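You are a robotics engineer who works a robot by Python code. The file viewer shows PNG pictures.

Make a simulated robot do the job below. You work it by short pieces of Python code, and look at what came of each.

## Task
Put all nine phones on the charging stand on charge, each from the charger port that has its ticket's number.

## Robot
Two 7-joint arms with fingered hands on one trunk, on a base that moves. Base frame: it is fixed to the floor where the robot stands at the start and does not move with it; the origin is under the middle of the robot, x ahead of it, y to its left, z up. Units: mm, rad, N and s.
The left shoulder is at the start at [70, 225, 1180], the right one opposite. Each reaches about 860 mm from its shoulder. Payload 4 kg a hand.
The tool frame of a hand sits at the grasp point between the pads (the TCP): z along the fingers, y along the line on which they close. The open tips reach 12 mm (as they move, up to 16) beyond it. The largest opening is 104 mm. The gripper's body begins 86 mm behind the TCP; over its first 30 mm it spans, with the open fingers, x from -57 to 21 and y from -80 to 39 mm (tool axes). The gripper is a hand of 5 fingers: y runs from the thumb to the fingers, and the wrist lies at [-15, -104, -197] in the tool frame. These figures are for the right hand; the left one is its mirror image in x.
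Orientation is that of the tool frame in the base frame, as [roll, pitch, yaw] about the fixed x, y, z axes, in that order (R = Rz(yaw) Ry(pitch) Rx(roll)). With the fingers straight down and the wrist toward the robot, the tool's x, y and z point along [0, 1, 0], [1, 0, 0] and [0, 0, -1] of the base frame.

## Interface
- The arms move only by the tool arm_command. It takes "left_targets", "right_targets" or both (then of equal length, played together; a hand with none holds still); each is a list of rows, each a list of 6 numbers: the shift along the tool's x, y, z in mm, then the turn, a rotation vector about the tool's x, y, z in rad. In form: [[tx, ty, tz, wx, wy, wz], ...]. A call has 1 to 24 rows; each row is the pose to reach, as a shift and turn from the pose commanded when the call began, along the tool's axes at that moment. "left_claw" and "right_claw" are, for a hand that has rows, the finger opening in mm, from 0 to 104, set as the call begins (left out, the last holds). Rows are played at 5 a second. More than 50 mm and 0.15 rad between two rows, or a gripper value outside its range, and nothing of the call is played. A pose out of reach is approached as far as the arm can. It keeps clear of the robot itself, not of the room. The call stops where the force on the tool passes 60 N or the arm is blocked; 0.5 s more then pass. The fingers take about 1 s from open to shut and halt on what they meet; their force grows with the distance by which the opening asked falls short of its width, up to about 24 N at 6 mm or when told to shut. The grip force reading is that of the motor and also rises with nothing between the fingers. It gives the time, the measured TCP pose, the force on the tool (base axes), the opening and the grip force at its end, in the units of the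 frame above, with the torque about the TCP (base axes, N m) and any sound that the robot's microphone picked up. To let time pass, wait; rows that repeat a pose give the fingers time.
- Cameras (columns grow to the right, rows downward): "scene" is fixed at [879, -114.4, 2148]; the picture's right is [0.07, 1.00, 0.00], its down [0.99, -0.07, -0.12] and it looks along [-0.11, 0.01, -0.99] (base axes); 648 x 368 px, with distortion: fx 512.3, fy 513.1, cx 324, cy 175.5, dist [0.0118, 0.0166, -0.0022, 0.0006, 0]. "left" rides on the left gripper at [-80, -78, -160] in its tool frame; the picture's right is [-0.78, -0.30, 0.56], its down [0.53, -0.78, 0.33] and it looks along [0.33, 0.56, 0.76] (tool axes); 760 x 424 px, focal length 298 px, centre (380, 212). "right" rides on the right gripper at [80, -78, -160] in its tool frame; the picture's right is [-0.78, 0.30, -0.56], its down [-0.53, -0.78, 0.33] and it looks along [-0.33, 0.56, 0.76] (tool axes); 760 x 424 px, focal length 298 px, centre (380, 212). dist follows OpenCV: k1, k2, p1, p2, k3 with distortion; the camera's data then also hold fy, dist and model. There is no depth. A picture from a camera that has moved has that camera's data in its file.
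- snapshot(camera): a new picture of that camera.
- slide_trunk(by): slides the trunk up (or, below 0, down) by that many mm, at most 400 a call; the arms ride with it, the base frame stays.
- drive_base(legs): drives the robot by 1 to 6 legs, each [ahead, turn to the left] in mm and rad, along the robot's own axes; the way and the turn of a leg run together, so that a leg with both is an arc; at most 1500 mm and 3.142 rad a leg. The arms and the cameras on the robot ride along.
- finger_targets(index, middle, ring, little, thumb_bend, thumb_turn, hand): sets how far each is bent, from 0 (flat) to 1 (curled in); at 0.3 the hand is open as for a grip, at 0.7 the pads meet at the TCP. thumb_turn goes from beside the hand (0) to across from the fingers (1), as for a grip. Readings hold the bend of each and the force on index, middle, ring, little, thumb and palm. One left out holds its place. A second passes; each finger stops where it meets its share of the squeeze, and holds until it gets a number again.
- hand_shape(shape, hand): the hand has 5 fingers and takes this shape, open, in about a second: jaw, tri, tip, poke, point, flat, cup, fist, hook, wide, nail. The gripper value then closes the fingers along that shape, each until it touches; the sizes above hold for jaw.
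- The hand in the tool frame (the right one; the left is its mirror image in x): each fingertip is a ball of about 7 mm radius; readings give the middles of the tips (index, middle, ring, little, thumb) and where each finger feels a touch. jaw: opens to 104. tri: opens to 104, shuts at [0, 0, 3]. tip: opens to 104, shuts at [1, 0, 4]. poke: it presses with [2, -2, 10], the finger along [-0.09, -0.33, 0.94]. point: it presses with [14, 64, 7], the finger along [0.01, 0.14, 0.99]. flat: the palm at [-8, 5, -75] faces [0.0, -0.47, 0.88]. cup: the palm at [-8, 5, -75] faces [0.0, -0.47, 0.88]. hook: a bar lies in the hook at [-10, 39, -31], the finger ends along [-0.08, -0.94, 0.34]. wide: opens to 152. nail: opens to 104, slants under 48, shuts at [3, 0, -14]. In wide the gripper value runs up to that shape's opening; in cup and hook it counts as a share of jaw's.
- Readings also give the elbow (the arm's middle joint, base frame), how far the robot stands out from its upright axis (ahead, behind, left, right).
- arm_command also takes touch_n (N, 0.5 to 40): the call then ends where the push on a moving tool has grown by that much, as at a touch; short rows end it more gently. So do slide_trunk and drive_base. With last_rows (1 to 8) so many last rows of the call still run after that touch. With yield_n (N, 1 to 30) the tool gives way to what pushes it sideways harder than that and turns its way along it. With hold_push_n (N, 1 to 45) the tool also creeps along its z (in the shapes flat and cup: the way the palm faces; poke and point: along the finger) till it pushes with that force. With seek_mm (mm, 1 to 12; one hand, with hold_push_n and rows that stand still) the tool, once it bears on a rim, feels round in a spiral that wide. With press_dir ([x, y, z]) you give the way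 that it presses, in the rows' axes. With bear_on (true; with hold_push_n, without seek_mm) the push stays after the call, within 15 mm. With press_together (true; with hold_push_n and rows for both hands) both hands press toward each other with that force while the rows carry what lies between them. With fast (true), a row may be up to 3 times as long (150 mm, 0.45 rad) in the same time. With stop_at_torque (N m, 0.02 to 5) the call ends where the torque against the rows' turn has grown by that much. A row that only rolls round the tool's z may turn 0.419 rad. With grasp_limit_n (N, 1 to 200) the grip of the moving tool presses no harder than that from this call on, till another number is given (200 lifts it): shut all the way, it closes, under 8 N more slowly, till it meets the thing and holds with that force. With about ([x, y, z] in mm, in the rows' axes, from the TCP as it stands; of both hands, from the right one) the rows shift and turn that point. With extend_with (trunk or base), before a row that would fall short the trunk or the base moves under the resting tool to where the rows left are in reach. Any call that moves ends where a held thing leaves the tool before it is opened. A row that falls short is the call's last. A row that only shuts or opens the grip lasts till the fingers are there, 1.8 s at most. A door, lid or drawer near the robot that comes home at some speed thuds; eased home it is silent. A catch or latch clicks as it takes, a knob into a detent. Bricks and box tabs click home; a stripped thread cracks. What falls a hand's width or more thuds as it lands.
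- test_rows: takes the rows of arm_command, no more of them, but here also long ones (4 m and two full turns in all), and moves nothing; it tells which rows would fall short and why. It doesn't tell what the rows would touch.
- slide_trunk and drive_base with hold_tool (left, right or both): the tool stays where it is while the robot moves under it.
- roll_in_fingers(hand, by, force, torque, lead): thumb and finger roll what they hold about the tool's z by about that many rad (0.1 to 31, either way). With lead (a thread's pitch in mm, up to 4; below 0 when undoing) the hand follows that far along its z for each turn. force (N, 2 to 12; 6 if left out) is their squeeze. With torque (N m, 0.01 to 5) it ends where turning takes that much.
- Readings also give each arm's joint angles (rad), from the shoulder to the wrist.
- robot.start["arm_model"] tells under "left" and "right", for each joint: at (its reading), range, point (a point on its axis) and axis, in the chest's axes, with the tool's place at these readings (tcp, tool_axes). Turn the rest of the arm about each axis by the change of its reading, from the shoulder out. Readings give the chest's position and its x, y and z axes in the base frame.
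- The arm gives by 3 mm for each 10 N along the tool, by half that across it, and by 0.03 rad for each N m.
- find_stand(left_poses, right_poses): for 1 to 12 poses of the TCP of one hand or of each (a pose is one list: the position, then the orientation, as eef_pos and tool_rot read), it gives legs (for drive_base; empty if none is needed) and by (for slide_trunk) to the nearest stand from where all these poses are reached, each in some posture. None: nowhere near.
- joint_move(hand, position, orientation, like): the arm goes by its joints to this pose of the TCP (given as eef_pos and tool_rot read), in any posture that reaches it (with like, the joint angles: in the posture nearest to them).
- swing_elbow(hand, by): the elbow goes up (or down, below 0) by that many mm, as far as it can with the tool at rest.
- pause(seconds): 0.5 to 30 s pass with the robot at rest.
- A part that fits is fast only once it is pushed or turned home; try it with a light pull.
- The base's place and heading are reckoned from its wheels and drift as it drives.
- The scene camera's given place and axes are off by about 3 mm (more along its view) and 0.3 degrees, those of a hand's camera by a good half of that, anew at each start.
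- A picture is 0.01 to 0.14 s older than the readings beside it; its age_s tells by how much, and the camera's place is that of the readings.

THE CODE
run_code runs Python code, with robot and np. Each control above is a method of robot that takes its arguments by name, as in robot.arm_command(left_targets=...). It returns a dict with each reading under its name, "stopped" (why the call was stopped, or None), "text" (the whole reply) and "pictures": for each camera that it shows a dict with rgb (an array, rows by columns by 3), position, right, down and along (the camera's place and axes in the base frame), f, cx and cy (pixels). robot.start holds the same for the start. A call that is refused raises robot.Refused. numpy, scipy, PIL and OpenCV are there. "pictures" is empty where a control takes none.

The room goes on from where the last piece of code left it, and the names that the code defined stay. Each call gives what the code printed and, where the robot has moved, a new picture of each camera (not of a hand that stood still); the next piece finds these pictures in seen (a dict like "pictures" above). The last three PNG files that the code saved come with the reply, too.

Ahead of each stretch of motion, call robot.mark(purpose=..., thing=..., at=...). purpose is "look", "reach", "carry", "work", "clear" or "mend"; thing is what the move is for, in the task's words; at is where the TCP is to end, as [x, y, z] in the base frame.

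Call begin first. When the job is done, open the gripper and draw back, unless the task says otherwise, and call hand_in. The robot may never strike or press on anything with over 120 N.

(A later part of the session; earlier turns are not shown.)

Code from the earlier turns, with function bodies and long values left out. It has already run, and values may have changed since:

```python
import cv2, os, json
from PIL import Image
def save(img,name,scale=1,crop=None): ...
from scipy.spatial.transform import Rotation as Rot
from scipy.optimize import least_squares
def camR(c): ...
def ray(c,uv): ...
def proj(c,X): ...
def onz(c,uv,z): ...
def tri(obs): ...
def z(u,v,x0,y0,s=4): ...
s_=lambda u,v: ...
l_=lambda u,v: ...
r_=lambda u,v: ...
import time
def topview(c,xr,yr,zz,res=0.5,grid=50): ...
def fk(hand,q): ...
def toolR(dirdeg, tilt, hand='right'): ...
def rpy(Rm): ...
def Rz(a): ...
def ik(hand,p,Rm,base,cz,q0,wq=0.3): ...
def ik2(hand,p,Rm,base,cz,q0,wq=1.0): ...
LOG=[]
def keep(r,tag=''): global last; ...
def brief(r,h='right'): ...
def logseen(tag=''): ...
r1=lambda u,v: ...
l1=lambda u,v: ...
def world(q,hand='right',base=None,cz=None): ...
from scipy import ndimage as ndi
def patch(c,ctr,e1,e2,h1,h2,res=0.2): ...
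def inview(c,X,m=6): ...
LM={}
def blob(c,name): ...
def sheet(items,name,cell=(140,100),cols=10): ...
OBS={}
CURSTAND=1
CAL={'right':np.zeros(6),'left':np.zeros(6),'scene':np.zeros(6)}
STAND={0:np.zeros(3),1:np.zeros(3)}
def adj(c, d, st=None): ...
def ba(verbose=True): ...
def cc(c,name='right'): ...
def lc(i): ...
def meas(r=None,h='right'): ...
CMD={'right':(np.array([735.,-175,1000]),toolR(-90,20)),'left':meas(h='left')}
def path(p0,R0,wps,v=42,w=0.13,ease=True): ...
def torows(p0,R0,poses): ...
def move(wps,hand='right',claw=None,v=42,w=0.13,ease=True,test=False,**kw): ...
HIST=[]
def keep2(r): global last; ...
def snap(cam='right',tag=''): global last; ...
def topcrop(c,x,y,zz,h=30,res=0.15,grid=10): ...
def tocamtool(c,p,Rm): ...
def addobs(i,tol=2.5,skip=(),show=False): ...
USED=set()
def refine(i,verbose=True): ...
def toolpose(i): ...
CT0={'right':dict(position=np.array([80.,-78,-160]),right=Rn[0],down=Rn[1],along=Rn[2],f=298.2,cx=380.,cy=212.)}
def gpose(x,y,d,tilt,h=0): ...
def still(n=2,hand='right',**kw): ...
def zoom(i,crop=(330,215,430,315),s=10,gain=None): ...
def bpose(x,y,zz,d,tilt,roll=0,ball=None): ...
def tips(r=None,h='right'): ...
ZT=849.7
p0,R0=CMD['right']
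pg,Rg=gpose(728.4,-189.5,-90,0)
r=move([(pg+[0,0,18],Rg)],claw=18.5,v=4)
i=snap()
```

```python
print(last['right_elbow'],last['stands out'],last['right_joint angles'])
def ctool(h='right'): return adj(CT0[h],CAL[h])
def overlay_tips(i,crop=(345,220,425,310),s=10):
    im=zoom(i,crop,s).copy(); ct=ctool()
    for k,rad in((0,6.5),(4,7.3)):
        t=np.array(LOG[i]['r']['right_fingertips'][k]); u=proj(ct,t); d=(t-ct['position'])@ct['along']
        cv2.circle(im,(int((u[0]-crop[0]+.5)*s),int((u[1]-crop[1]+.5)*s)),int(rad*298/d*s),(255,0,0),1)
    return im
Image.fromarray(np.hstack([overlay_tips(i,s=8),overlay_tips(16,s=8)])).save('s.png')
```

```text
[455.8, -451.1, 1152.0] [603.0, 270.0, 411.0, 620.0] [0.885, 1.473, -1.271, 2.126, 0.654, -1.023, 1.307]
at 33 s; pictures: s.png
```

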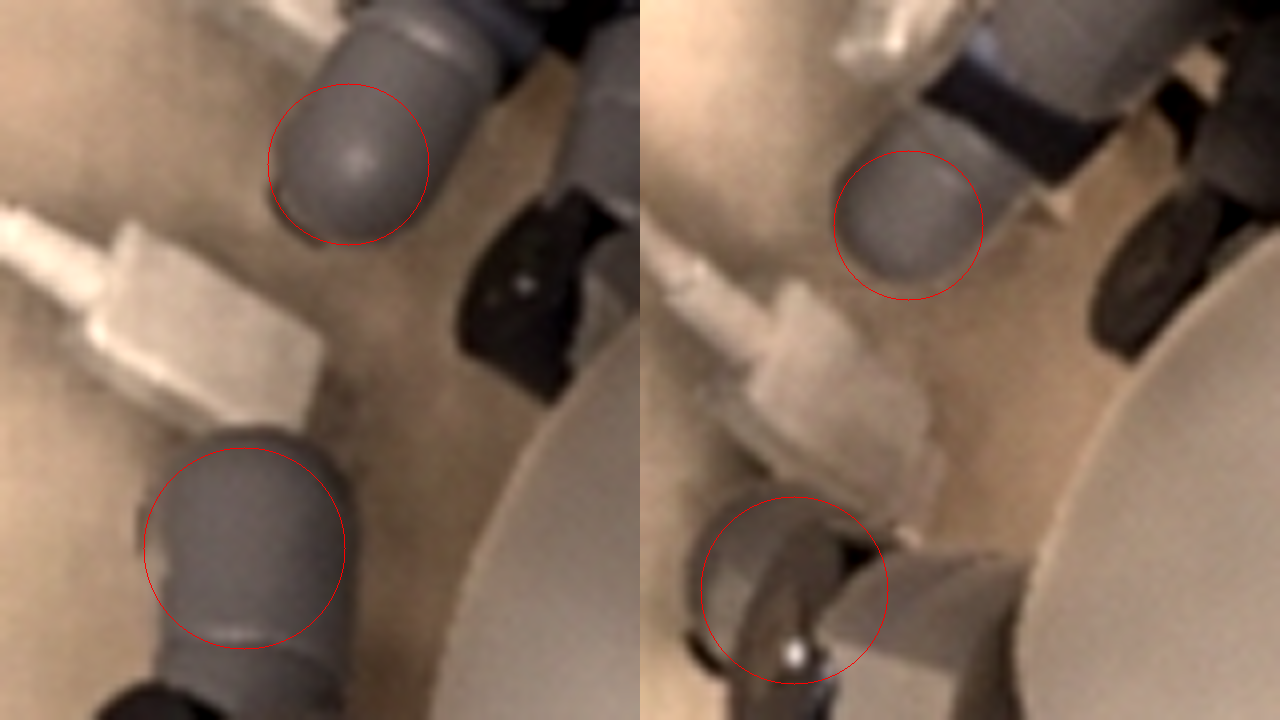

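```python
def touches(r=None,h='right'):
    r=r or last; t=r.get(h+'_touch'); p_,R_=meas(r,h)
    print('touch',None if not t else [(k,a,(p_+R_@np.array(a)).round(1).tolist()) for k,a in enumerate(t) if a is not None])
p0,R0=CMD['right']
r=move([((730.5,-192,854),R0),((730.3,-192,846.8),R0),((719.5,-192,843.8),R0),((719,-192,840),R0)],v=4,ease=False,touch_n=2.5); tips(); touches()
i=snap(); Image.fromarray(zoom(i,(330,215,430,315),8)).save('r.png')
```

```text
t 34.3 stop stopped in row 6 (right hand): the force on the tool changed by as much as was asked; the commanded pose now lies on the row's line, as far along as the tool got pos [730.1, -191.5, 848.0] rot [3.14, 0.004, 1.57] F [-0.1, 0.7, 0.8] w 17.9 gf 0.1 ff [0.0, 0.0, 0.1, 0.1, 0.1, 0.0]
tips tool [  3.   16.3 -13. ] [  2.  -17.4 -14.4] world [ 746.4 -188.5  861. ] [ 712.7 -189.4  862.4]
touch None
at 34 s; pictures: scene, right, r.png
```

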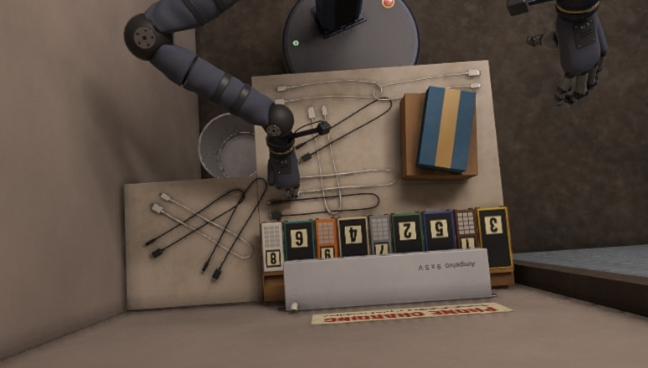

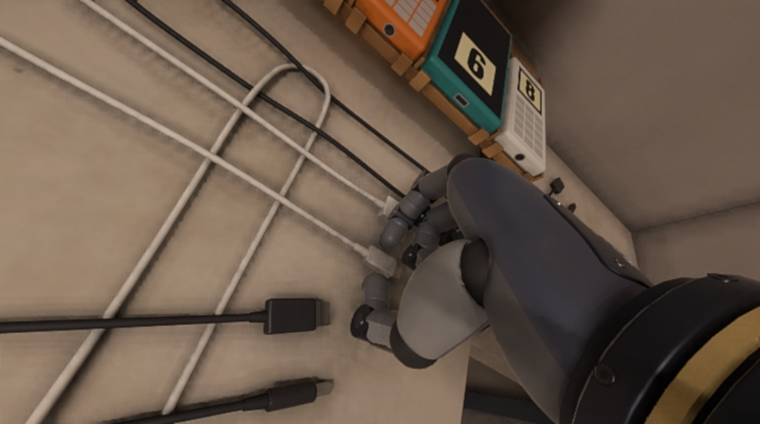

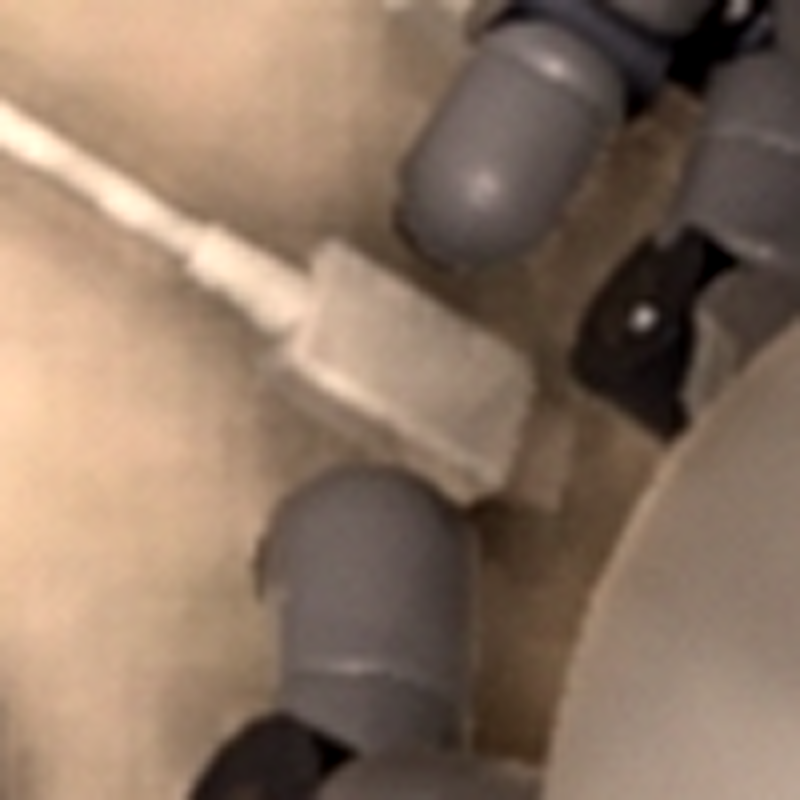

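```python
p0,R0=CMD['right']
r=move([(p0+[-5,0,0],R0),(p0+[-13,0,-2],R0),(p0+[-13.5,0,-9],R0)],v=4,ease=False,touch_n=2.5); tips(); touches()
r=still(2,hold_push_n=3); tips(); touches()
i=snap(); Image.fromarray(zoom(i,(330,215,430,315),8)).save('r.png')
```

```text
t 36.1 stop stopped in row 6 (right hand): the force on the tool changed by as much as was asked; the commanded pose now lies on the row's line, as far along as the tool got pos [717.4, -193.4, 843.1] rot [3.14, 0.004, 1.57] F [-0.6, 0.6, -0.5] w 19.2 gf 0.1 ff [0.2, 0.1, 0.0, 0.0, 0.2, 0.0]
tips tool [  2.5  16.8 -13.8] [  2.  -17.4 -14.4] world [ 734.2 -190.9  856.9] [ 700.  -191.3  857.5]
touch None
t 36.7 stop None pos [717.7, -193.5, 843.4] rot [3.138, 0.004, 1.57] F [0.8, -1.2, 2.3] w 18.6 gf 0.1 ff [2.1, 0.1, 0.0, 0.0, 0.0, 0.1]
tips tool [  2.5  16.8 -13.8] [  2.  -17.4 -14.4] world [ 734.5 -191.   857.3] [ 700.3 -191.4  857.7]
touch [(0, [6.7, 11.9, -6.3], [729.6, -186.8, 849.7])]
at 37 s; pictures: scene, right, r.png
```

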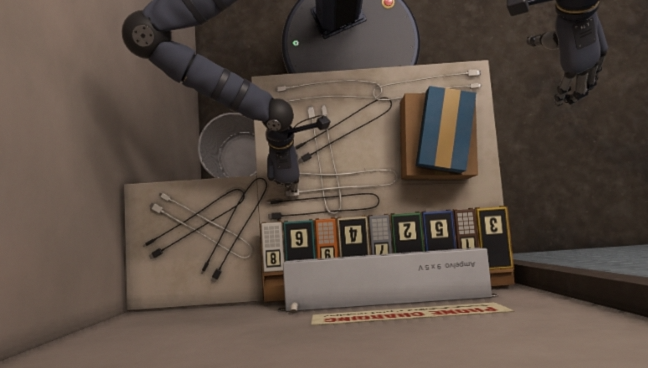

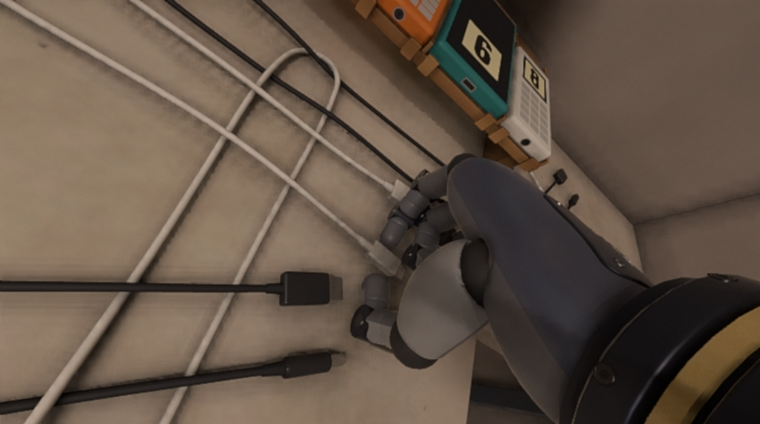

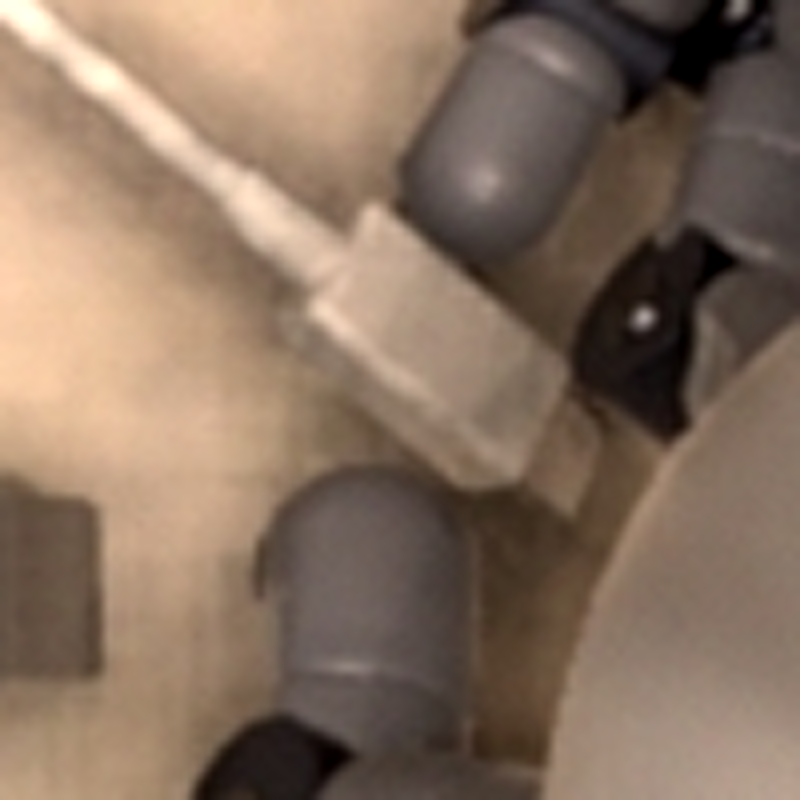

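```python
r=still(3,hold_push_n=3,right_claw=0,grasp_limit_n=5); tips(); touches()
ia=snap()
robot.mark(purpose='carry',thing='white cable, phone plug',at=[830,284,905])
p0,R0=CMD['right']
r=move([(p0+[0,0,32],R0)],v=8,ease=False); tips(); touches()
i=snap(); Image.fromarray(np.hstack([zoom(j,(345,225,425,305),9) for j in (ia,i)])).save('r.png')
```

```text
t 38.2 stop None pos [717.1, -192.9, 842.7] rot [3.136, 0.004, 1.571] F [-0.2, 0.0, 3.4] w 9.1 gf 5.0 ff [7.9, 0.1, 0.1, 0.0, 4.0, 0.0]
tips tool [  2.6   9.9 -14.7] [  3.5 -13.5 -16.2] world [ 726.9 -190.2  857.4] [ 703.5 -189.3  858.8]
touch [(0, [3.8, 9.6, -9.7], [726.6, -189.1, 852.4]), (4, [1.8, -7.1, -12.9], [709.9, -191.1, 855.6])]
t 39.6 stop None pos [715.8, -193.9, 873.3] rot [3.14, 0.007, 1.571] F [0.2, 0.3, 0.6] w 8.9 gf 5.5 ff [3.3, 0.0, 0.0, 0.0, 3.2, 0.0]
tips tool [  2.6   9.9 -14.7] [  3.5 -13.5 -16.2] world [ 725.7 -191.2  888. ] [ 702.3 -190.3  889.5]
touch [(0, [3.0, 4.9, -12.3], [720.7, -190.8, 885.6]), (4, [1.3, -6.9, -13.3], [708.9, -192.5, 886.6])]
at 40 s; pictures: scene, right, r.png
```

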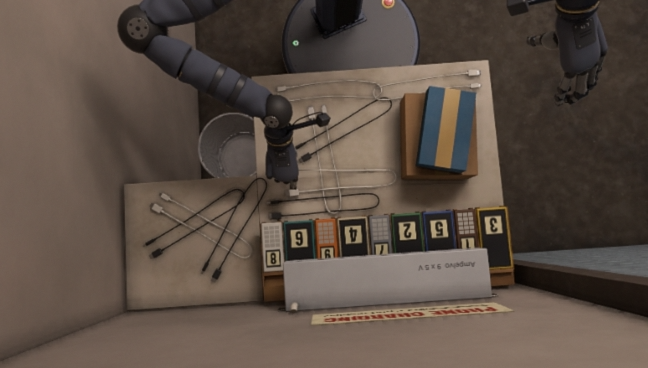

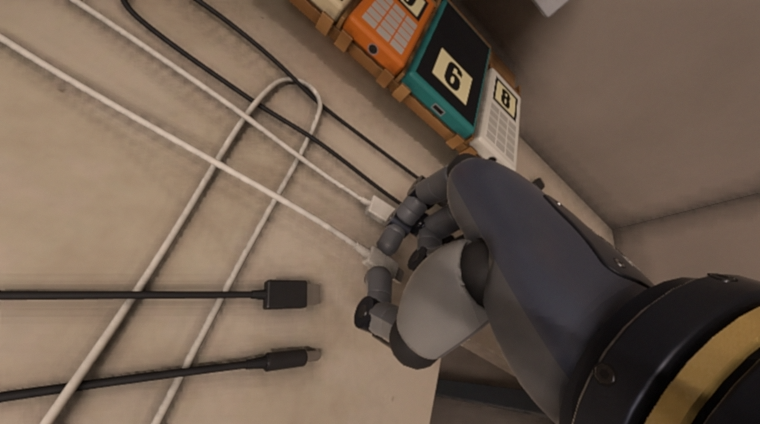

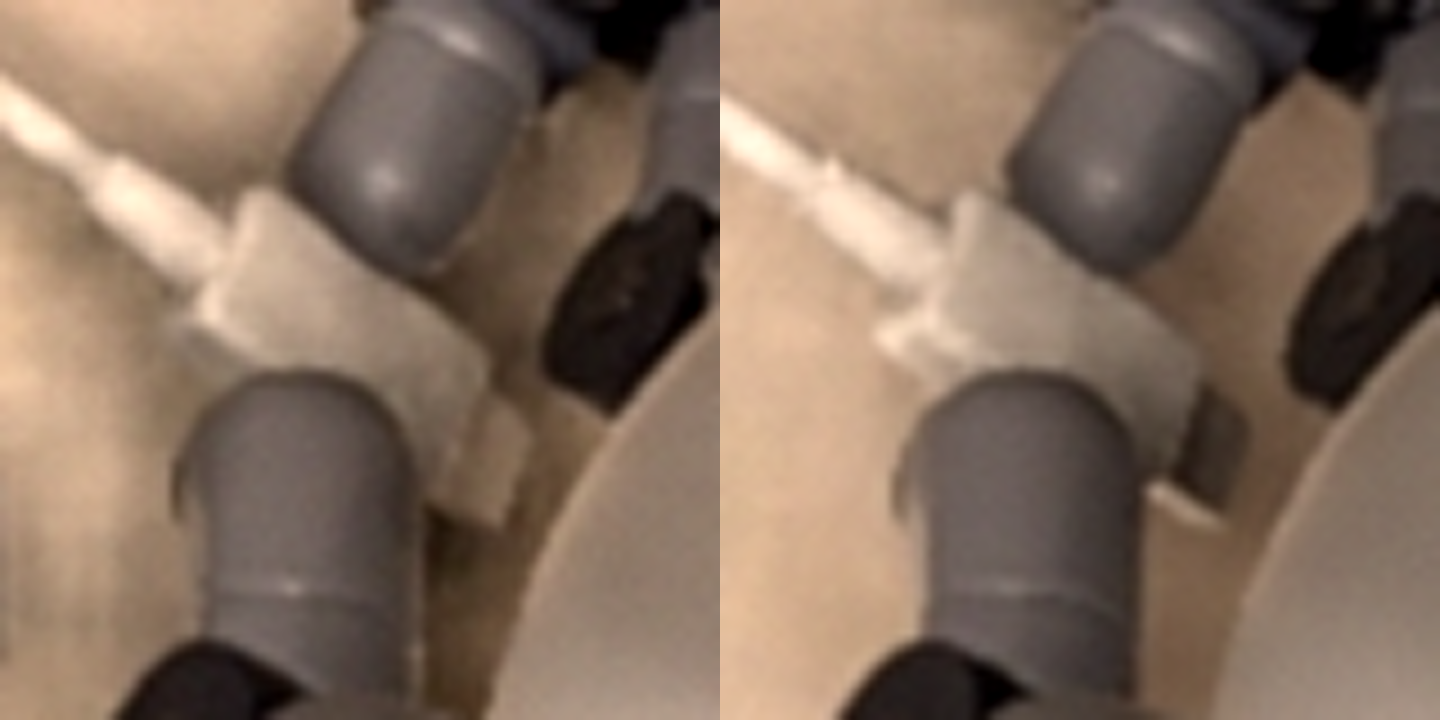

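```python
DIM={'C':dict(L=21.3,W=11.5,H=6.5,l=6.5,w=8.3,h=2.6,r=2.3,rl=9.),
     'A':dict(L=23.5,W=15.6,H=8.0,l=11.,w=12.,h=4.5,r=2.4,rl=9.),
     'B':dict(L=21.,W=8.,H=8.,l=8.,w=3.6,h=3.6,r=2.3,rl=9.)}
def boxfaces(x0,x1,w,h):
    v=lambda a,b,c:np.array([(x0,x1)[a],(-w/2,w/2)[b],(-h/2,h/2)[c]])
    return [('top',[v(0,0,1),v(1,0,1),v(1,1,1),v(0,1,1)],[0,0,1]),('bot',[v(0,0,0),v(1,0,0),v(1,1,0),v(0,1,0)],[0,0,-1]),
            ('l',[v(0,1,0),v(1,1,0),v(1,1,1),v(0,1,1)],[0,1,0]),('r',[v(0,0,0),v(1,0,0),v(1,0,1),v(0,0,1)],[0,-1,0]),
            ('f',[v(1,0,0),v(1,1,0),v(1,1,1),v(1,0,1)],[1,0,0]),('b',[v(0,0,0),v(0,1,0),v(0,1,1),v(0,0,1)],[-1,0,0])]
def cylpts(x0,x1,r):
    a=np.linspace(0,2*np.pi,20,endpoint=False); return np.array([[x,r*np.cos(t),r*np.sin(t)] for x in(x0,x1) for t in a])
def polys(kind,p,Rm,c,D=None):
    # plug frame: x to the tip, z up, origin in the body's middle. Returns 2-D polygons, far to near
    D=D or DIM[kind]; L=D['L']; eye=Rm.T@(c['position']-p); pr=lambda V:proj(c,np.array(V)@Rm.T+p)
    hull=lambda V:cv2.convexHull(pr(V).astype(np.float32)).reshape(-1,2)
    def box(n,x0,x1,w,h): return [(n+f,pr(V)) for f,V,N in boxfaces(x0,x1,w,h) if (eye-V[0])@np.array(N)>0]
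    if kind=='B':
        m=[('m',hull(cylpts(L/2,L/2+D['l'],D['w']/2)))]; b=[('b',hull(cylpts(-L/2,L/2,D['W']/2)))]
    else: m=box('m',L/2,L/2+D['l'],D['w'],D['h']); b=box('b',-L/2,L/2,D['W'],D['H'])
    s=[('s',hull(cylpts(-L/2-D['rl'],-L/2,D['r'])))]; k=[('k',hull(cylpts(-L/2-D['rl']-7,-L/2-D['rl'],1.65)))]
    if eye[0]<-L/2: return m+b+s+k
    if eye[0]>L/2: return k+s+b+m
    return m+k+s+b
def fingermask(i,crop):
    e=LOG[i]; h=e['cam']; Hh,Ww=crop[3]-crop[1],crop[2]-crop[0]
    if h!='right': return np.zeros((Hh,Ww),bool)
    M=np.zeros((424,760),np.uint8); ct=ctool(); t=np.array(e['r']['right_fingertips'])
    for k,rad,back in((0,6.6,[0,16,-7]),(4,7.6,[0,-24,-9])):
        tt=t[k]+[0,0.9,0]
        for s in np.linspace(0,1,10):
            X=tt+s*np.array(back); u=proj(ct,X); d=(X-ct['position'])@ct['along']
            cv2.circle(M,(int(round(u[0])),int(round(u[1]))),int(round((rad+(1.5*s))*298/d+1.3)),1,-1)
    cv2.fillPoly(M,[np.array([(412,268),(402,284),(394,310),(394,424),(760,424),(760,150),(450,150),(415,175),(395,205),(412,238),(404,256),(405,266)])],1)
    return M[crop[1]:crop[3],crop[0]:crop[2]]>0
class View:
    def __init__(s,i,c,kind,p,Rm,mask=True,sig=0.75):
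        s.i=i; s.c=c; s.sig=sig; U=np.vstack([q for n,q in polys(kind,p,Rm,c) if n!='k'])
        H_,W_=c['rgb'].shape[:2]
        s.crop=(max(0,int(U[:,0].min())-7),max(0,int(U[:,1].min())-7),min(W_,int(U[:,0].max())+9),min(H_,int(U[:,1].max())+9))
        x0,y0,x1,y1=s.crop; s.img=c['rgb'][y0:y1,x0:x1].astype(float); s.sh=s.img.shape[:2]
        m=np.zeros(s.sh,np.uint8)
        for n,q in polys(kind,p,Rm,c):
            if n!='k': cv2.fillConvexPoly(m,(q-[x0,y0]).round().astype(np.int32),1)
        s.ok=ndi.distance_transform_edt(m==0)<6
        if mask: s.ok&=~fingermask(i,s.crop)
        s.yy,s.xx=np.mgrid[:s.sh[0],:s.sh[1]]; g=7.
        B=[np.exp(-((s.xx-a)**2+(s.yy-b)**2)/(2*(g*.8)**2)) for a in np.arange(0,s.sh[1]+g,g) for b in np.arange(0,s.sh[0]+g,g)]
        B=np.array(B); B/=B.sum(0); s.B=np.array([b[s.ok] for b in B if b[s.ok].max()>0.1]).T; s.B/=s.B.sum(1,keepdims=True)
        s.y=s.img[s.ok]; s.w=np.ones(len(s.y))
    def res(s,kind,p,Rm,D=None):
        k=8; x0,y0=s.crop[:2]; lab=np.zeros((s.sh[0]*k,s.sh[1]*k),np.uint8); pl=polys(kind,p,Rm,s.c,D)
        for j,(n,q) in enumerate(pl): cv2.fillConvexPoly(lab,(((q-[x0,y0]+.5)*k-.5)*16).round().astype(np.int32),j+1,cv2.LINE_8,4)
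        cols=[]; tot=0
        for j,(n,q) in enumerate(pl):
            a=cv2.GaussianBlur(cv2.resize((lab==j+1).astype(np.float32),s.sh[::-1],interpolation=cv2.INTER_AREA),(0,0),s.sig)[s.ok]; tot=tot+a; cols.append(a)
            if n in('btop','b'):
                m=q.mean(0)-[x0,y0]; cols+= [a*(s.xx[s.ok]-m[0])/15,a*(s.yy[s.ok]-m[1])/15]
        A=np.hstack([np.array(cols).T,s.B*(1-tot)[:,None]])*s.w[:,None]; mu=s.y.mean(0); Y=(s.y-mu)*s.w[:,None]
        x=np.linalg.solve(A.T@A+0.01*np.eye(A.shape[1]),A.T@Y); return A@x-Y
def lm_fit(f,x0,steps,iters=12,reweight=None):
    x=np.array(x0,float); steps=np.array(steps,float); lam=0.01
    for it in range(iters):
        if reweight and it in(2,5): reweight(x)
        r=f(x); J=np.array([(f(x+d)-f(x-d))/2 for d in np.diag(steps)]).T; H=J.T@J; g=J.T@r; ok=False
        for _ in range(5):
            dx=-np.linalg.solve(H+lam*np.diag(np.diag(H))+1e-9*np.eye(len(x)),g)
            best=min(((float((f(x+a*dx*steps)**2).sum()),a) for a in(1,2.2)))
            if best[0]<r@r: x=x+best[1]*dx*steps; lam=max(lam/4,1e-4); ok=True; break
            lam*=8
        if (not ok or abs(dx).max()<0.08) and it>5: break
        if not ok: lam=0.01
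    r=f(x); return x,float(r@r)
def plugR(yaw,pitch=0,roll=0): return Rot.from_euler('xyz',np.radians([roll,-pitch,yaw])).as_matrix()
def rw(views,kind,pose):
    def g(x):
        for v in views:
            v.w[:]=1; e=np.linalg.norm(v.res(kind,*pose(x)),axis=1); v.w=1/np.sqrt(1+(e/(2.5*np.median(e)+1))**2)
    return g
def draw(v,kind,p,Rm,s=9,pad=6,D=None,extra=()):
    x0,y0,x1,y1=v.crop; H_,W_=v.c['rgb'].shape[:2]; crop=(max(0,x0-pad),max(0,y0-pad),min(W_,x1+pad),min(H_,y1+pad)); im=zoom(v.i,crop,s).copy()
    for n,q in polys(kind,p,Rm,v.c,D):
        if n[0]!='k': cv2.polylines(im,[((q-crop[:2]+.5)*s).round().astype(np.int32)],True,(0,255,0) if n[0]=='b' else (0,200,255),1)
    for X in extra: cv2.drawMarker(im,tuple(((proj(v.c,X)-crop[:2]+.5)*s).round().astype(int).tolist()),(255,0,0),cv2.MARKER_CROSS,14,1)
    return im
def hcat(ims):
    h=max(a.shape[0] for a in ims); return np.hstack([np.pad(a,((0,h-a.shape[0]),(0,4),(0,0))) for a in ims])
def fitdims(kind,ids,x,y,yaw,keys):
    D0=DIM[kind]; cams=[lc(j) for j in ids]
    def pose(v):
        D=dict(D0); D.update(dict(zip(keys,v[4:]))); 
        if kind=='B': D['H']=D['W']
        return np.array([v[0],v[1],v[2]]),plugR(v[3]),D
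    v=np.r_[x,y,ZT+D0['H']/2,yaw,[D0[k] for k in keys]]
    for rep in range(2):
        views=[View(j,c,kind,*pose(v)[:2]) for j,c in zip(ids,cams)]
        f=lambda u:np.concatenate([w.res(kind,*pose(u)).ravel()/6 for w in views]+[(u[4:]-[D0[k] for k in keys])/1.0,[(u[2]-ZT-pose(u)[2]['H']/2)/.5]])
        v,c=lm_fit(f,v,[.2,.2,.2,1]+[.25]*len(keys),reweight=rw(views,kind,pose))
    print(kind,v[:4],dict(zip(keys,v[4:].round(2))),round(c)); p,Rm,D=pose(v)
    return hcat([draw(w,kind,p,Rm,s=6,D=D) for w in views])
print([(j,e['tag'],e['r']['time']) for j,e in enumerate(LOG)][7:])
for j in (15,16,20,21,22,23): addobs(j,tol=9)
ba(False)
t0=time.time()
a=fitdims('C',[14,15,7][:2],733.8,-190,-89.5,['L','W','H','l','w','h','r','rl']); print(time.time()-t0)
b=fitdims('A',[7,11,14,23],681,-154,-65,['L','W','H','l','w','h','r','rl'])
c_=fitdims('B',[7,14,23],652,-170,-65,['L','W','l','w','r','rl'])
Image.fromarray(a).save('s.png');Image.fromarray(b).save('l.png');Image.fromarray(c_).save('r.png')
```

```text
[(7, 'hover1', 8.0), (8, 'hover1', 8.0), (9, '', 9.2), (10, '', 9.2), (11, '', 10.1), (12, '', 12.3), (13, '', 15.2), (14, '', 17.7), (15, '', 22.3), (16, '', 25.0), (17, '', 27.2), (18, '', 28.3), (19, '', 32.7), (20, '', 34.3), (21, '', 36.7), (22, '', 38.2), (23, '', 39.6)]
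C [ 732.51 -188.28  857.3   -89.61] {'L': np.float64(20.77), 'W': np.float64(11.5), 'H': np.float64(4.2), 'l': np.float64(4.6), 'w': np.float64(7.71), 'h': np.float64(4.68), 'r': np.float64(2.13), 'rl': np.float64(7.84)} 1384
4.71075963973999
A [ 681.03 -152.57  857.29  -64.07] {'L': np.float64(23.03), 'W': np.float64(15.24), 'H': np.float64(5.31), 'l': np.float64(8.49), 'w': np.float64(12.15), 'h': np.float64(1.51), 'r': np.float64(2.41), 'rl': np.float64(6.86)} 9643
B [ 651.1  -168.39  857.65  -63.98] {'L': np.float64(20.32), 'W': np.float64(8.65), 'l': np.float64(7.95), 'w': np.float64(5.1), 'r': np.float64(2.27), 'rl': np.float64(9.09)} 6883
at 40 s; pictures: s.png, r.png
```

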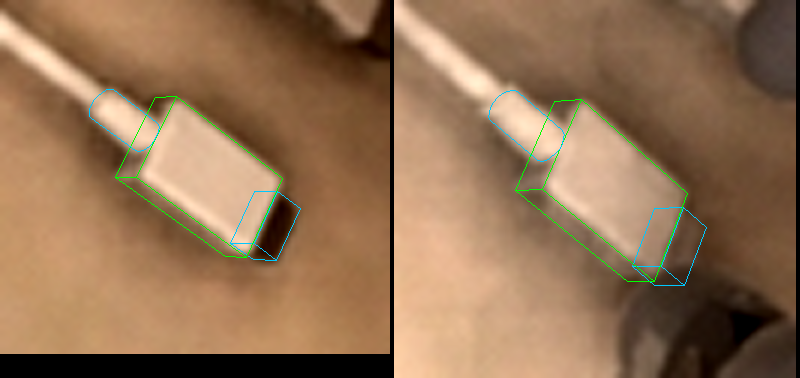

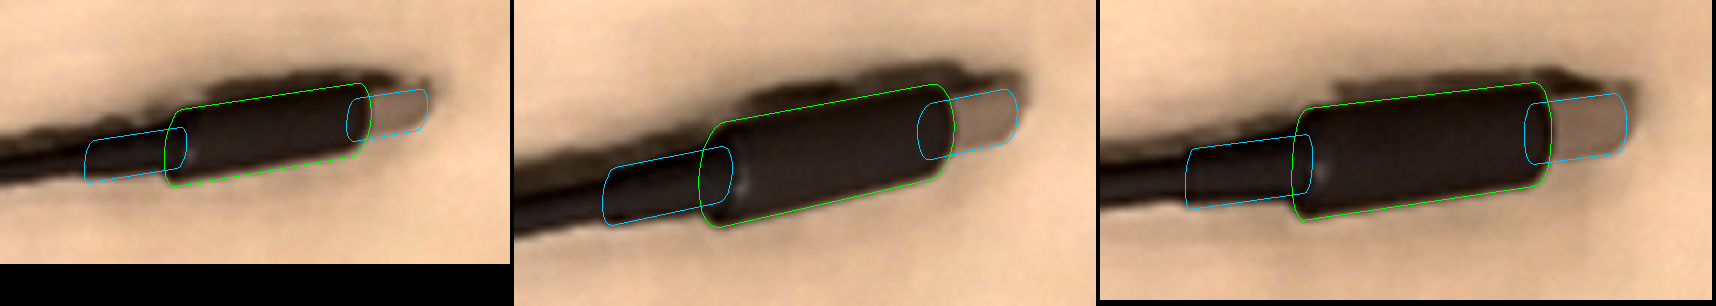

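```python
def fitdims(kind,ids,x,y,yaw,keys):
    D0=DIM[kind]; cams=[lc(j) for j in ids]; n=len(ids)
    def pose(v,j):
        D=dict(D0); D.update(dict(zip(keys,v[2*n+1:])))
        if kind=='B': D['H']=D['W']
        return np.array([v[2*j],v[2*j+1],ZT+D['H']/2]),plugR(v[2*n]),D
    v=np.r_[[x,y]*n,yaw,[D0[k] for k in keys]]
    for rep in range(2):
        views=[View(j,c,kind,*pose(v,k)[:2]) for k,(j,c) in enumerate(zip(ids,cams))]
        f=lambda u:np.concatenate([w.res(kind,*pose(u,k)).ravel()/10 for k,w in enumerate(views)]+[(u[2*n+1:]-[D0[k] for k in keys])/1.0])
        v,c=lm_fit(f,v,[.2]*(2*n)+[1]+[.25]*len(keys))
    print(kind,v[:2*n+1],dict(zip(keys,v[2*n+1:].round(2).tolist())),round(c))
    return hcat([draw(w,kind,*pose(v,k)[:2],s=5,D=pose(v,k)[2]) for k,w in enumerate(views)])
a=fitdims('C',[14,15],733.8,-190,-89.5,['L','W','l','r','rl'])
b=fitdims('A',[7,11,23],682,-154,-64,['L','W','H','l','w','r','rl'])
c_=fitdims('B',[7,14,23],652,-171,-64,['L','W','l','w','r','rl'])
def vcat(ims):
    w=max(a.shape[1] for a in ims); return np.vstack([np.pad(a,((0,4),(0,w-a.shape[1]),(0,0))) for a in ims])
Image.fromarray(vcat([a,b,c_])).save('s.png')
print(CAL)
```

```text
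C [ 733.9  -190.88  734.52 -191.38  -90.58] {'L': 21.24, 'W': 11.71, 'l': 5.77, 'r': 2.23, 'rl': 8.14} 1791
A [ 681.69 -154.17  681.19 -155.55  682.1  -153.67  -64.34] {'L': 23.39, 'W': 15.23, 'H': 6.01, 'l': 7.94, 'w': 11.27, 'r': 2.44, 'rl': 7.09} 7394
B [ 651.3  -169.59  650.88 -170.65  651.38 -169.59  -64.03] {'L': 20.71, 'W': 8.81, 'l': 8.13, 'w': 5.22, 'r': 2.36, 'rl': 9.3} 4417
{'right': array([ 0.43,  0.21, -0.13,  0.  , -0.  ,  0.  ]), 'left': array([ 0.5 ,  0.56, -0.3 , -0.  ,  0.  ,  0.  ]), 'scene': array([-1.32,  0.68, -1.23, -0.  , -0.  ,  0.  ])}
at 40 s; pictures: s.png
```

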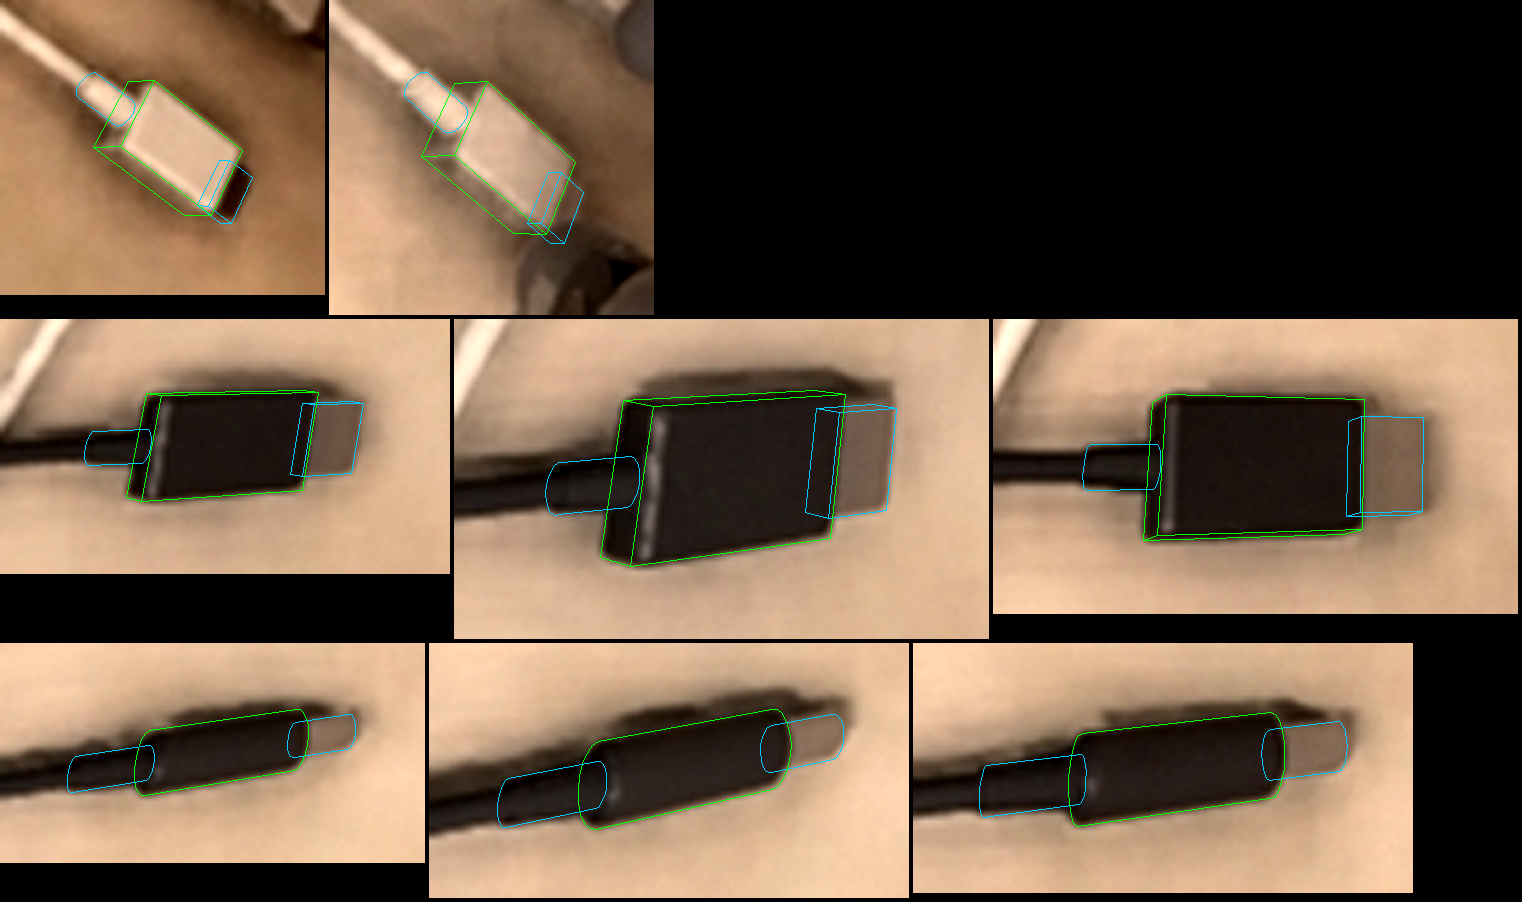

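```python
DIM['C'].update(L=21.,W=11.6,H=6.3,l=6.0,r=2.25,rl=8.3); DIM['A'].update(L=23.,W=15.3,H=7.5,l=8.7,w=11.8,h=4.3,r=2.4,rl=7.5); DIM['B'].update(L=20.5,W=8.7,H=8.7,l=8.2,w=5.1,h=5.1,r=2.35,rl=9.2)
def fittable(i,kind,x,y,yaw,s=6,dz=0,search=0):
    c=lc(i); zc=ZT+DIM[kind]['H']/2+dz; pose=lambda v:(np.array([v[0],v[1],zc]),plugR(v[2])); v=np.array([x,y,yaw],float)
    for rep in range(2):
        w=View(i,c,kind,*pose(v)); f=lambda u:w.res(kind,*pose(u)).ravel()/6
        if search and rep==0:
            g=np.arange(-search,search+.1,1.5); v=min((v+[a,b,0] for a in g for b in g),key=lambda u:(f(u)**2).sum())
        v,cost=lm_fit(f,v,[.2,.2,1],reweight=rw([w],kind,pose))
    return v,draw(w,kind,*pose(v),s=s)
ZPRI={}
LM['qB']=np.array([651.2,-169.8,ZT+4.35]); LM['qA']=np.array([681.6,-154.,ZT+3.75]); ZPRI={'qB':ZT+4.35,'qA':ZT+3.9}
ims=[]
for j in (1,2,4,7,11,14,15,19,20,21,23):
    for n,kind in(('qB','B'),('qA','A')):
        v,im=fittable(j,kind,*LM[n][:2],-64.2,s=3); OBS[(j,n)]=proj(lc(j),[v[0],v[1],ZT+DIM[kind]['H']/2]); ims.append(('%d'%j,im)); print(j,n,v,end='; ')
    print()
sheet(ims,'s.png',(200,130),8)
import inspect
_ls=least_squares
def ba(verbose=True,ids=None):
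    ids=ids or sorted({k[0] for k in OBS}); free=[n for n in LM if n[0]!='p' and any(k[1]==n and k[0] in ids for k in OBS)]
    sts=[s for s in STAND if s!=CURSTAND]
    def unpack(x):
        cal={k:x[6*j:6*j+6] for j,k in enumerate(['right','left','scene'])}; o=18
        st={s:x[o+3*j:o+3*j+3] for j,s in enumerate(sts)}; st[CURSTAND]=np.zeros(3); o+=3*len(sts)
        ch=x[o:o+5]; o+=5
        lm={'p%d'%i:ch[:3]+(5-i)*ch[3]*np.array([-np.sin(ch[4]),np.cos(ch[4]),0]) for i in range(1,10)}
        for j,n in enumerate(free): lm[n]=x[o+3*j:o+3*j+3]
        o+=3*len(free); pn={i:x[o+6*j:o+6*j+6] for j,i in enumerate(ids)}
        return cal,st,pn,ch,lm
    d_=LM['p1']-LM['p9']
    x0=np.r_[CAL['right'],CAL['left'],CAL['scene'],np.concatenate([STAND[s] for s in sts]),LM['p5'],np.linalg.norm(d_)/8,np.arctan2(-d_[0],d_[1]),np.concatenate([LM[n] for n in free])]; ng=len(x0)
    x0=np.r_[x0,np.concatenate([LOG[i].get('pn',np.zeros(6)) for i in ids])]
    by={i:[k[1] for k in OBS if k[0]==i] for i in ids}; sg={i:np.array([[.4 if n[0]=='q' else .2] for n in by[i]]) for i in ids}
    def res(x,det=False):
        cal,st,pn,ch,lm=unpack(x); out=[]; D={}
        for i in ids:
            e=LOG[i]; c=adj(e['c'],cal[e['cam']]+pn[i],None if e['cam']=='scene' else st[e['stand']])
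            d=np.atleast_2d(proj(c,[lm[n] for n in by[i]]))-np.array([OBS[(i,n)] for n in by[i]]); D[i]=d
            out.append((d/sg[i]).ravel()); out.append(pn[i]/(np.array([.7]*3+[.0012]*3) if e['cam']!='scene' else np.array([.01]*3+[1e-5]*3)))
        for k in('right','left'): out.append(cal[k]/np.array([1.7]*3+[.0035]*3))
        out.append(cal['scene']/np.array([5,5,7]+[.007]*3))
        for s in sts: out.append(st[s]/np.array([8,8,.012]))
        u=np.array([np.cos(ch[4]),np.sin(ch[4]),0])
        for grp in(['t6','t4','t2','t5','t3'],['t8','t9','t7','t1'],['s6','s4','s2','s5','s3'],['s8','s9','s7','s1']):
            g=[lm[n] for n in grp if n in lm]
            if len(g)>1: g=np.array(g); out.append((g[:,2]-g[:,2].mean())/0.15)
        g=np.array([lm[n]@u for n in lm if n[0]=='s']); out.append((g-g.mean())/0.7)
        for n in free: out.append((lm[n]-LM[n])/30)
        out.append([(lm[n][2]-zz)/0.4 for n,zz in ZPRI.items() if n in lm])
        return D if det else np.concatenate(out)
    from scipy.sparse import lil_matrix
    m=len(res(x0)); sp=lil_matrix((m,len(x0)),dtype=int); sp[:,:ng]=1; o=0
    for j,i in enumerate(ids): k=2*len(by[i])+6; sp[o:o+k,ng+6*j:ng+6*j+6]=1; o+=k
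    from scipy.optimize._numdiff import approx_derivative, group_columns
    sp=sp.tocsc(); gc=group_columns(sp)
    r=least_squares(res,x0,jac=lambda x:approx_derivative(res,x,method='2-point',abs_step=1e-6,sparsity=(sp,gc)).toarray(),loss='soft_l1',f_scale=2.0,x_scale='jac',max_nfev=15)
    cal,st,pn,ch,lm=unpack(r.x); CAL.update(cal); STAND.update(st); LM.update(lm)
    for i in ids: LOG[i]['pn']=pn[i]
    if verbose:
        for k,v in cal.items(): print(k,v[:3],(v[3:]*1000).round(1))
        print('stand',{s:(v*[1,1,1000]).round(1).tolist() for s,v in st.items()},'charger',ch*[1,1,1,1,1000])
        print('rms',{i:round(float(np.sqrt((d**2).mean())),2) for i,d in res(r.x,True).items()})
        print({n:lm[n].round(1).tolist() for n in lm if n[0]!='p'})
USED|={'qA','qB'}
ba()
```

```text
1 qB [ 652.34 -168.7   -66.8 ]; 1 qA [ 682.73 -153.09  -66.15]; 
2 qB [ 652.23 -170.25  -64.93]; 2 qA [ 682.62 -154.39  -64.33]; 
4 qB [ 651.47 -169.45  -64.7 ]; 4 qA [ 681.54 -153.7   -64.9 ]; 
7 qB [ 651.25 -169.7   -64.39]; 7 qA [ 681.56 -153.74  -64.56]; 
11 qB [ 650.51 -171.3   -63.02]; 11 qA [ 681.15 -154.8   -63.83]; 
14 qB [ 650.91 -170.75  -63.63]; 14 qA [ 681.39 -154.55  -63.86]; 
15 qB [ 651.14 -171.14  -63.37]; 15 qA [ 681.69 -154.82  -63.82]; 
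19 qB [ 650.76 -170.21  -63.72]; 19 qA [ 681.34 -153.75  -64.08]; 
20 qB [ 651.   -170.6   -63.53]; 20 qA [ 681.58 -153.95  -63.91]; 
21 qB [ 651.14 -170.4   -64.04]; 21 qA [ 681.81 -153.91  -64.34]; 
23 qB [ 651.34 -169.72  -64.35]; 23 qA [ 681.9  -153.43  -64.26]; 
right [-0.99  0.91  0.94] [1.9 0.  1.1]
left [0.79 1.13 0.73] [-0.3  0.2  2. ]
scene [-1.42  0.71 -0.54] [-1.9 -4.1  3.6]
stand {0: [-0.1, 0.6, 0.9], 1: [0.0, 0.0, 0.0]} charger [933.68   5.07 994.68  45.96  -7.22]
rms {0: 0.04, 1: 0.11, 2: 0.08, 4: 0.06, 5: 0.03, 7: 0.17, 11: 0.06, 14: 0.06, 15: 0.07, 16: 0.04, 18: 0.05, 19: 0.08, 20: 0.11, 21: 0.07, 22: 0.05, 23: 0.1}
{'s8': [841.5, -246.9, 906.7], 't8': [926.9, -247.6, 913.7], 's6': [842.2, -182.1, 906.6], 't6': [884.2, -182.5, 913.7], 's9': [842.6, -117.1, 906.7], 't9': [927.8, -117.7, 913.7], 's4': [843.2, -52.2, 906.7], 't4': [885.2, -52.5, 913.7], 's7': [843.5, 12.7, 906.6], 't7': [928.7, 12.1, 913.7], 't2': [886.1, 77.4, 913.7], 't5': [886.8, 153.4, 913.7], 't1': [930.3, 218.2, 913.7], 't3': [887.8, 283.5, 913.7], 'qB': [650.7, -169.4, 854.2], 'qA': [680.9, -153.2, 853.8]}
at 40 s; pictures: s.png
```

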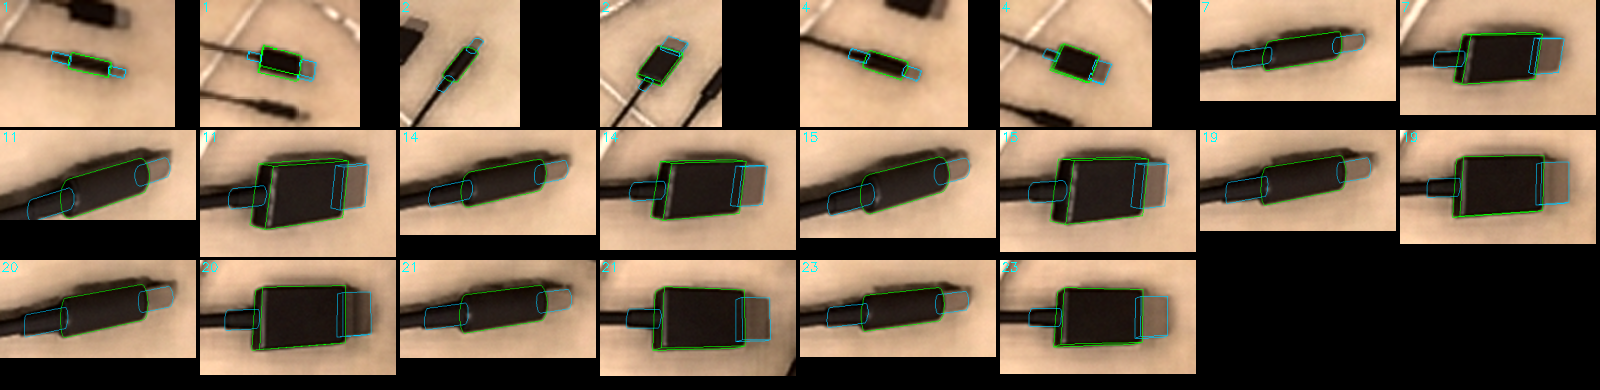

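```python
FL=np.diag([-1.,1,-1])
def inhand(i,kind,x0=None,tilt=0,zc=None,s=9,sz=0.7,verbose=True):
    e=LOG[i]; t=np.array(e['r']['right_fingertips']); mid=(t[0]+t[4])/2; ct=ctool(); ct['rgb']=e['c']['rgb']
    th=np.radians(tilt); Rb=Rot.from_euler('y',th).as_matrix()@FL; down=-Rb[:,2]
    if zc is None: zc=8.6-DIM[kind]['H']/2
    pri=np.r_[mid+[0,0.5,0]+down*zc,0,0,0]
    pose=lambda v:(v[:3],Rb@plugR(v[3],v[4],v[5])); sg=np.array([5,.6,sz,8,6,3 if kind!='B' else .01])
    starts=[np.array(x0,float)] if x0 is not None else [pri+np.r_[Rb[:,0]*a,0,0,0] for a in(-3,0,3)]
    w=View(i,ct,kind,*pose(starts[len(starts)//2])); f=lambda u:np.r_[w.res(kind,*pose(u)).ravel()/nz,(u-pri)/sg]; nz=8.
    v,cost=min((lm_fit(f,u,[.2,.2,.2,1,1,1.5],iters=8) for u in starts),key=lambda a:a[1])
    w=View(i,ct,kind,*pose(v)); v,cost=lm_fit(f,v,[.2,.2,.2,1,1,1.5],reweight=rw([w],kind,pose))
    p,Rm=pose(v); tip=p+Rm[:,0]*(DIM[kind]['L']/2+DIM[kind]['l'])
    if verbose: print('inhand',i,v,'prior',pri[:3],'tip',tip,'cost',round(cost))
    return dict(v=v,p=p,R=Rm,tip=tip,im=draw(w,kind,p,Rm,s=s,extra=[tip]),kind=kind,tilt=tilt,i=i)
h0=inhand(22,'C',s=7); h1=inhand(23,'C',s=7)
r=move([((735,-150,915),toolR(-65,0)),((790,-20,925),toolR(-10,0)),((800,70,925),toolR(0,0))],grasp_limit_n=12,claw=0); tips(); touches(); print(r['right_elbow'])
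i=snap(); h2=inhand(i,'C',s=7); Image.fromarray(hcat([h0['im'],h1['im'],h2['im']])).save('s.png')
```

```text
inhand 22 [  1.97  -0.24  -8.22 -10.09   7.19   3.04] prior [  3.05  -1.3  -10.  ] tip [-14.15  -3.1  -10.28] cost 453
inhand 23 [ 1.76  0.12 -7.09 -9.97 11.17 -6.57] prior [  3.05  -1.3  -10.  ] tip [-14.18  -2.68 -10.28] cost 627
t 42.9 stop None pos [800.2, 71.1, 926.5] rot [-3.141, -0.006, -3.14] F [-0.3, -0.6, 0.3] w 6.5 gf 12.2 ff [10.2, 0.0, 0.0, 0.0, 10.3, 0.0]
tips tool [  6.3   9.9 -12.8] [  2.8 -13.1 -15.4] world [794.   81.  939.3] [797.5  58.  941.9]
touch [(0, [3.7, 5.6, -9.5], [796.5, 76.7, 936.0]), (4, [2.1, -7.0, -12.1], [798.2, 64.1, 938.6])]
[607.9, -260.6, 1100.0]
inhand 24 [ 2.28  0.52 -6.38  1.87 -5.38  0.65] prior [ 4.55 -1.1  -8.65] tip [-14.14   1.06  -4.83] cost 2376
at 43 s; pictures: scene, right, s.png
```

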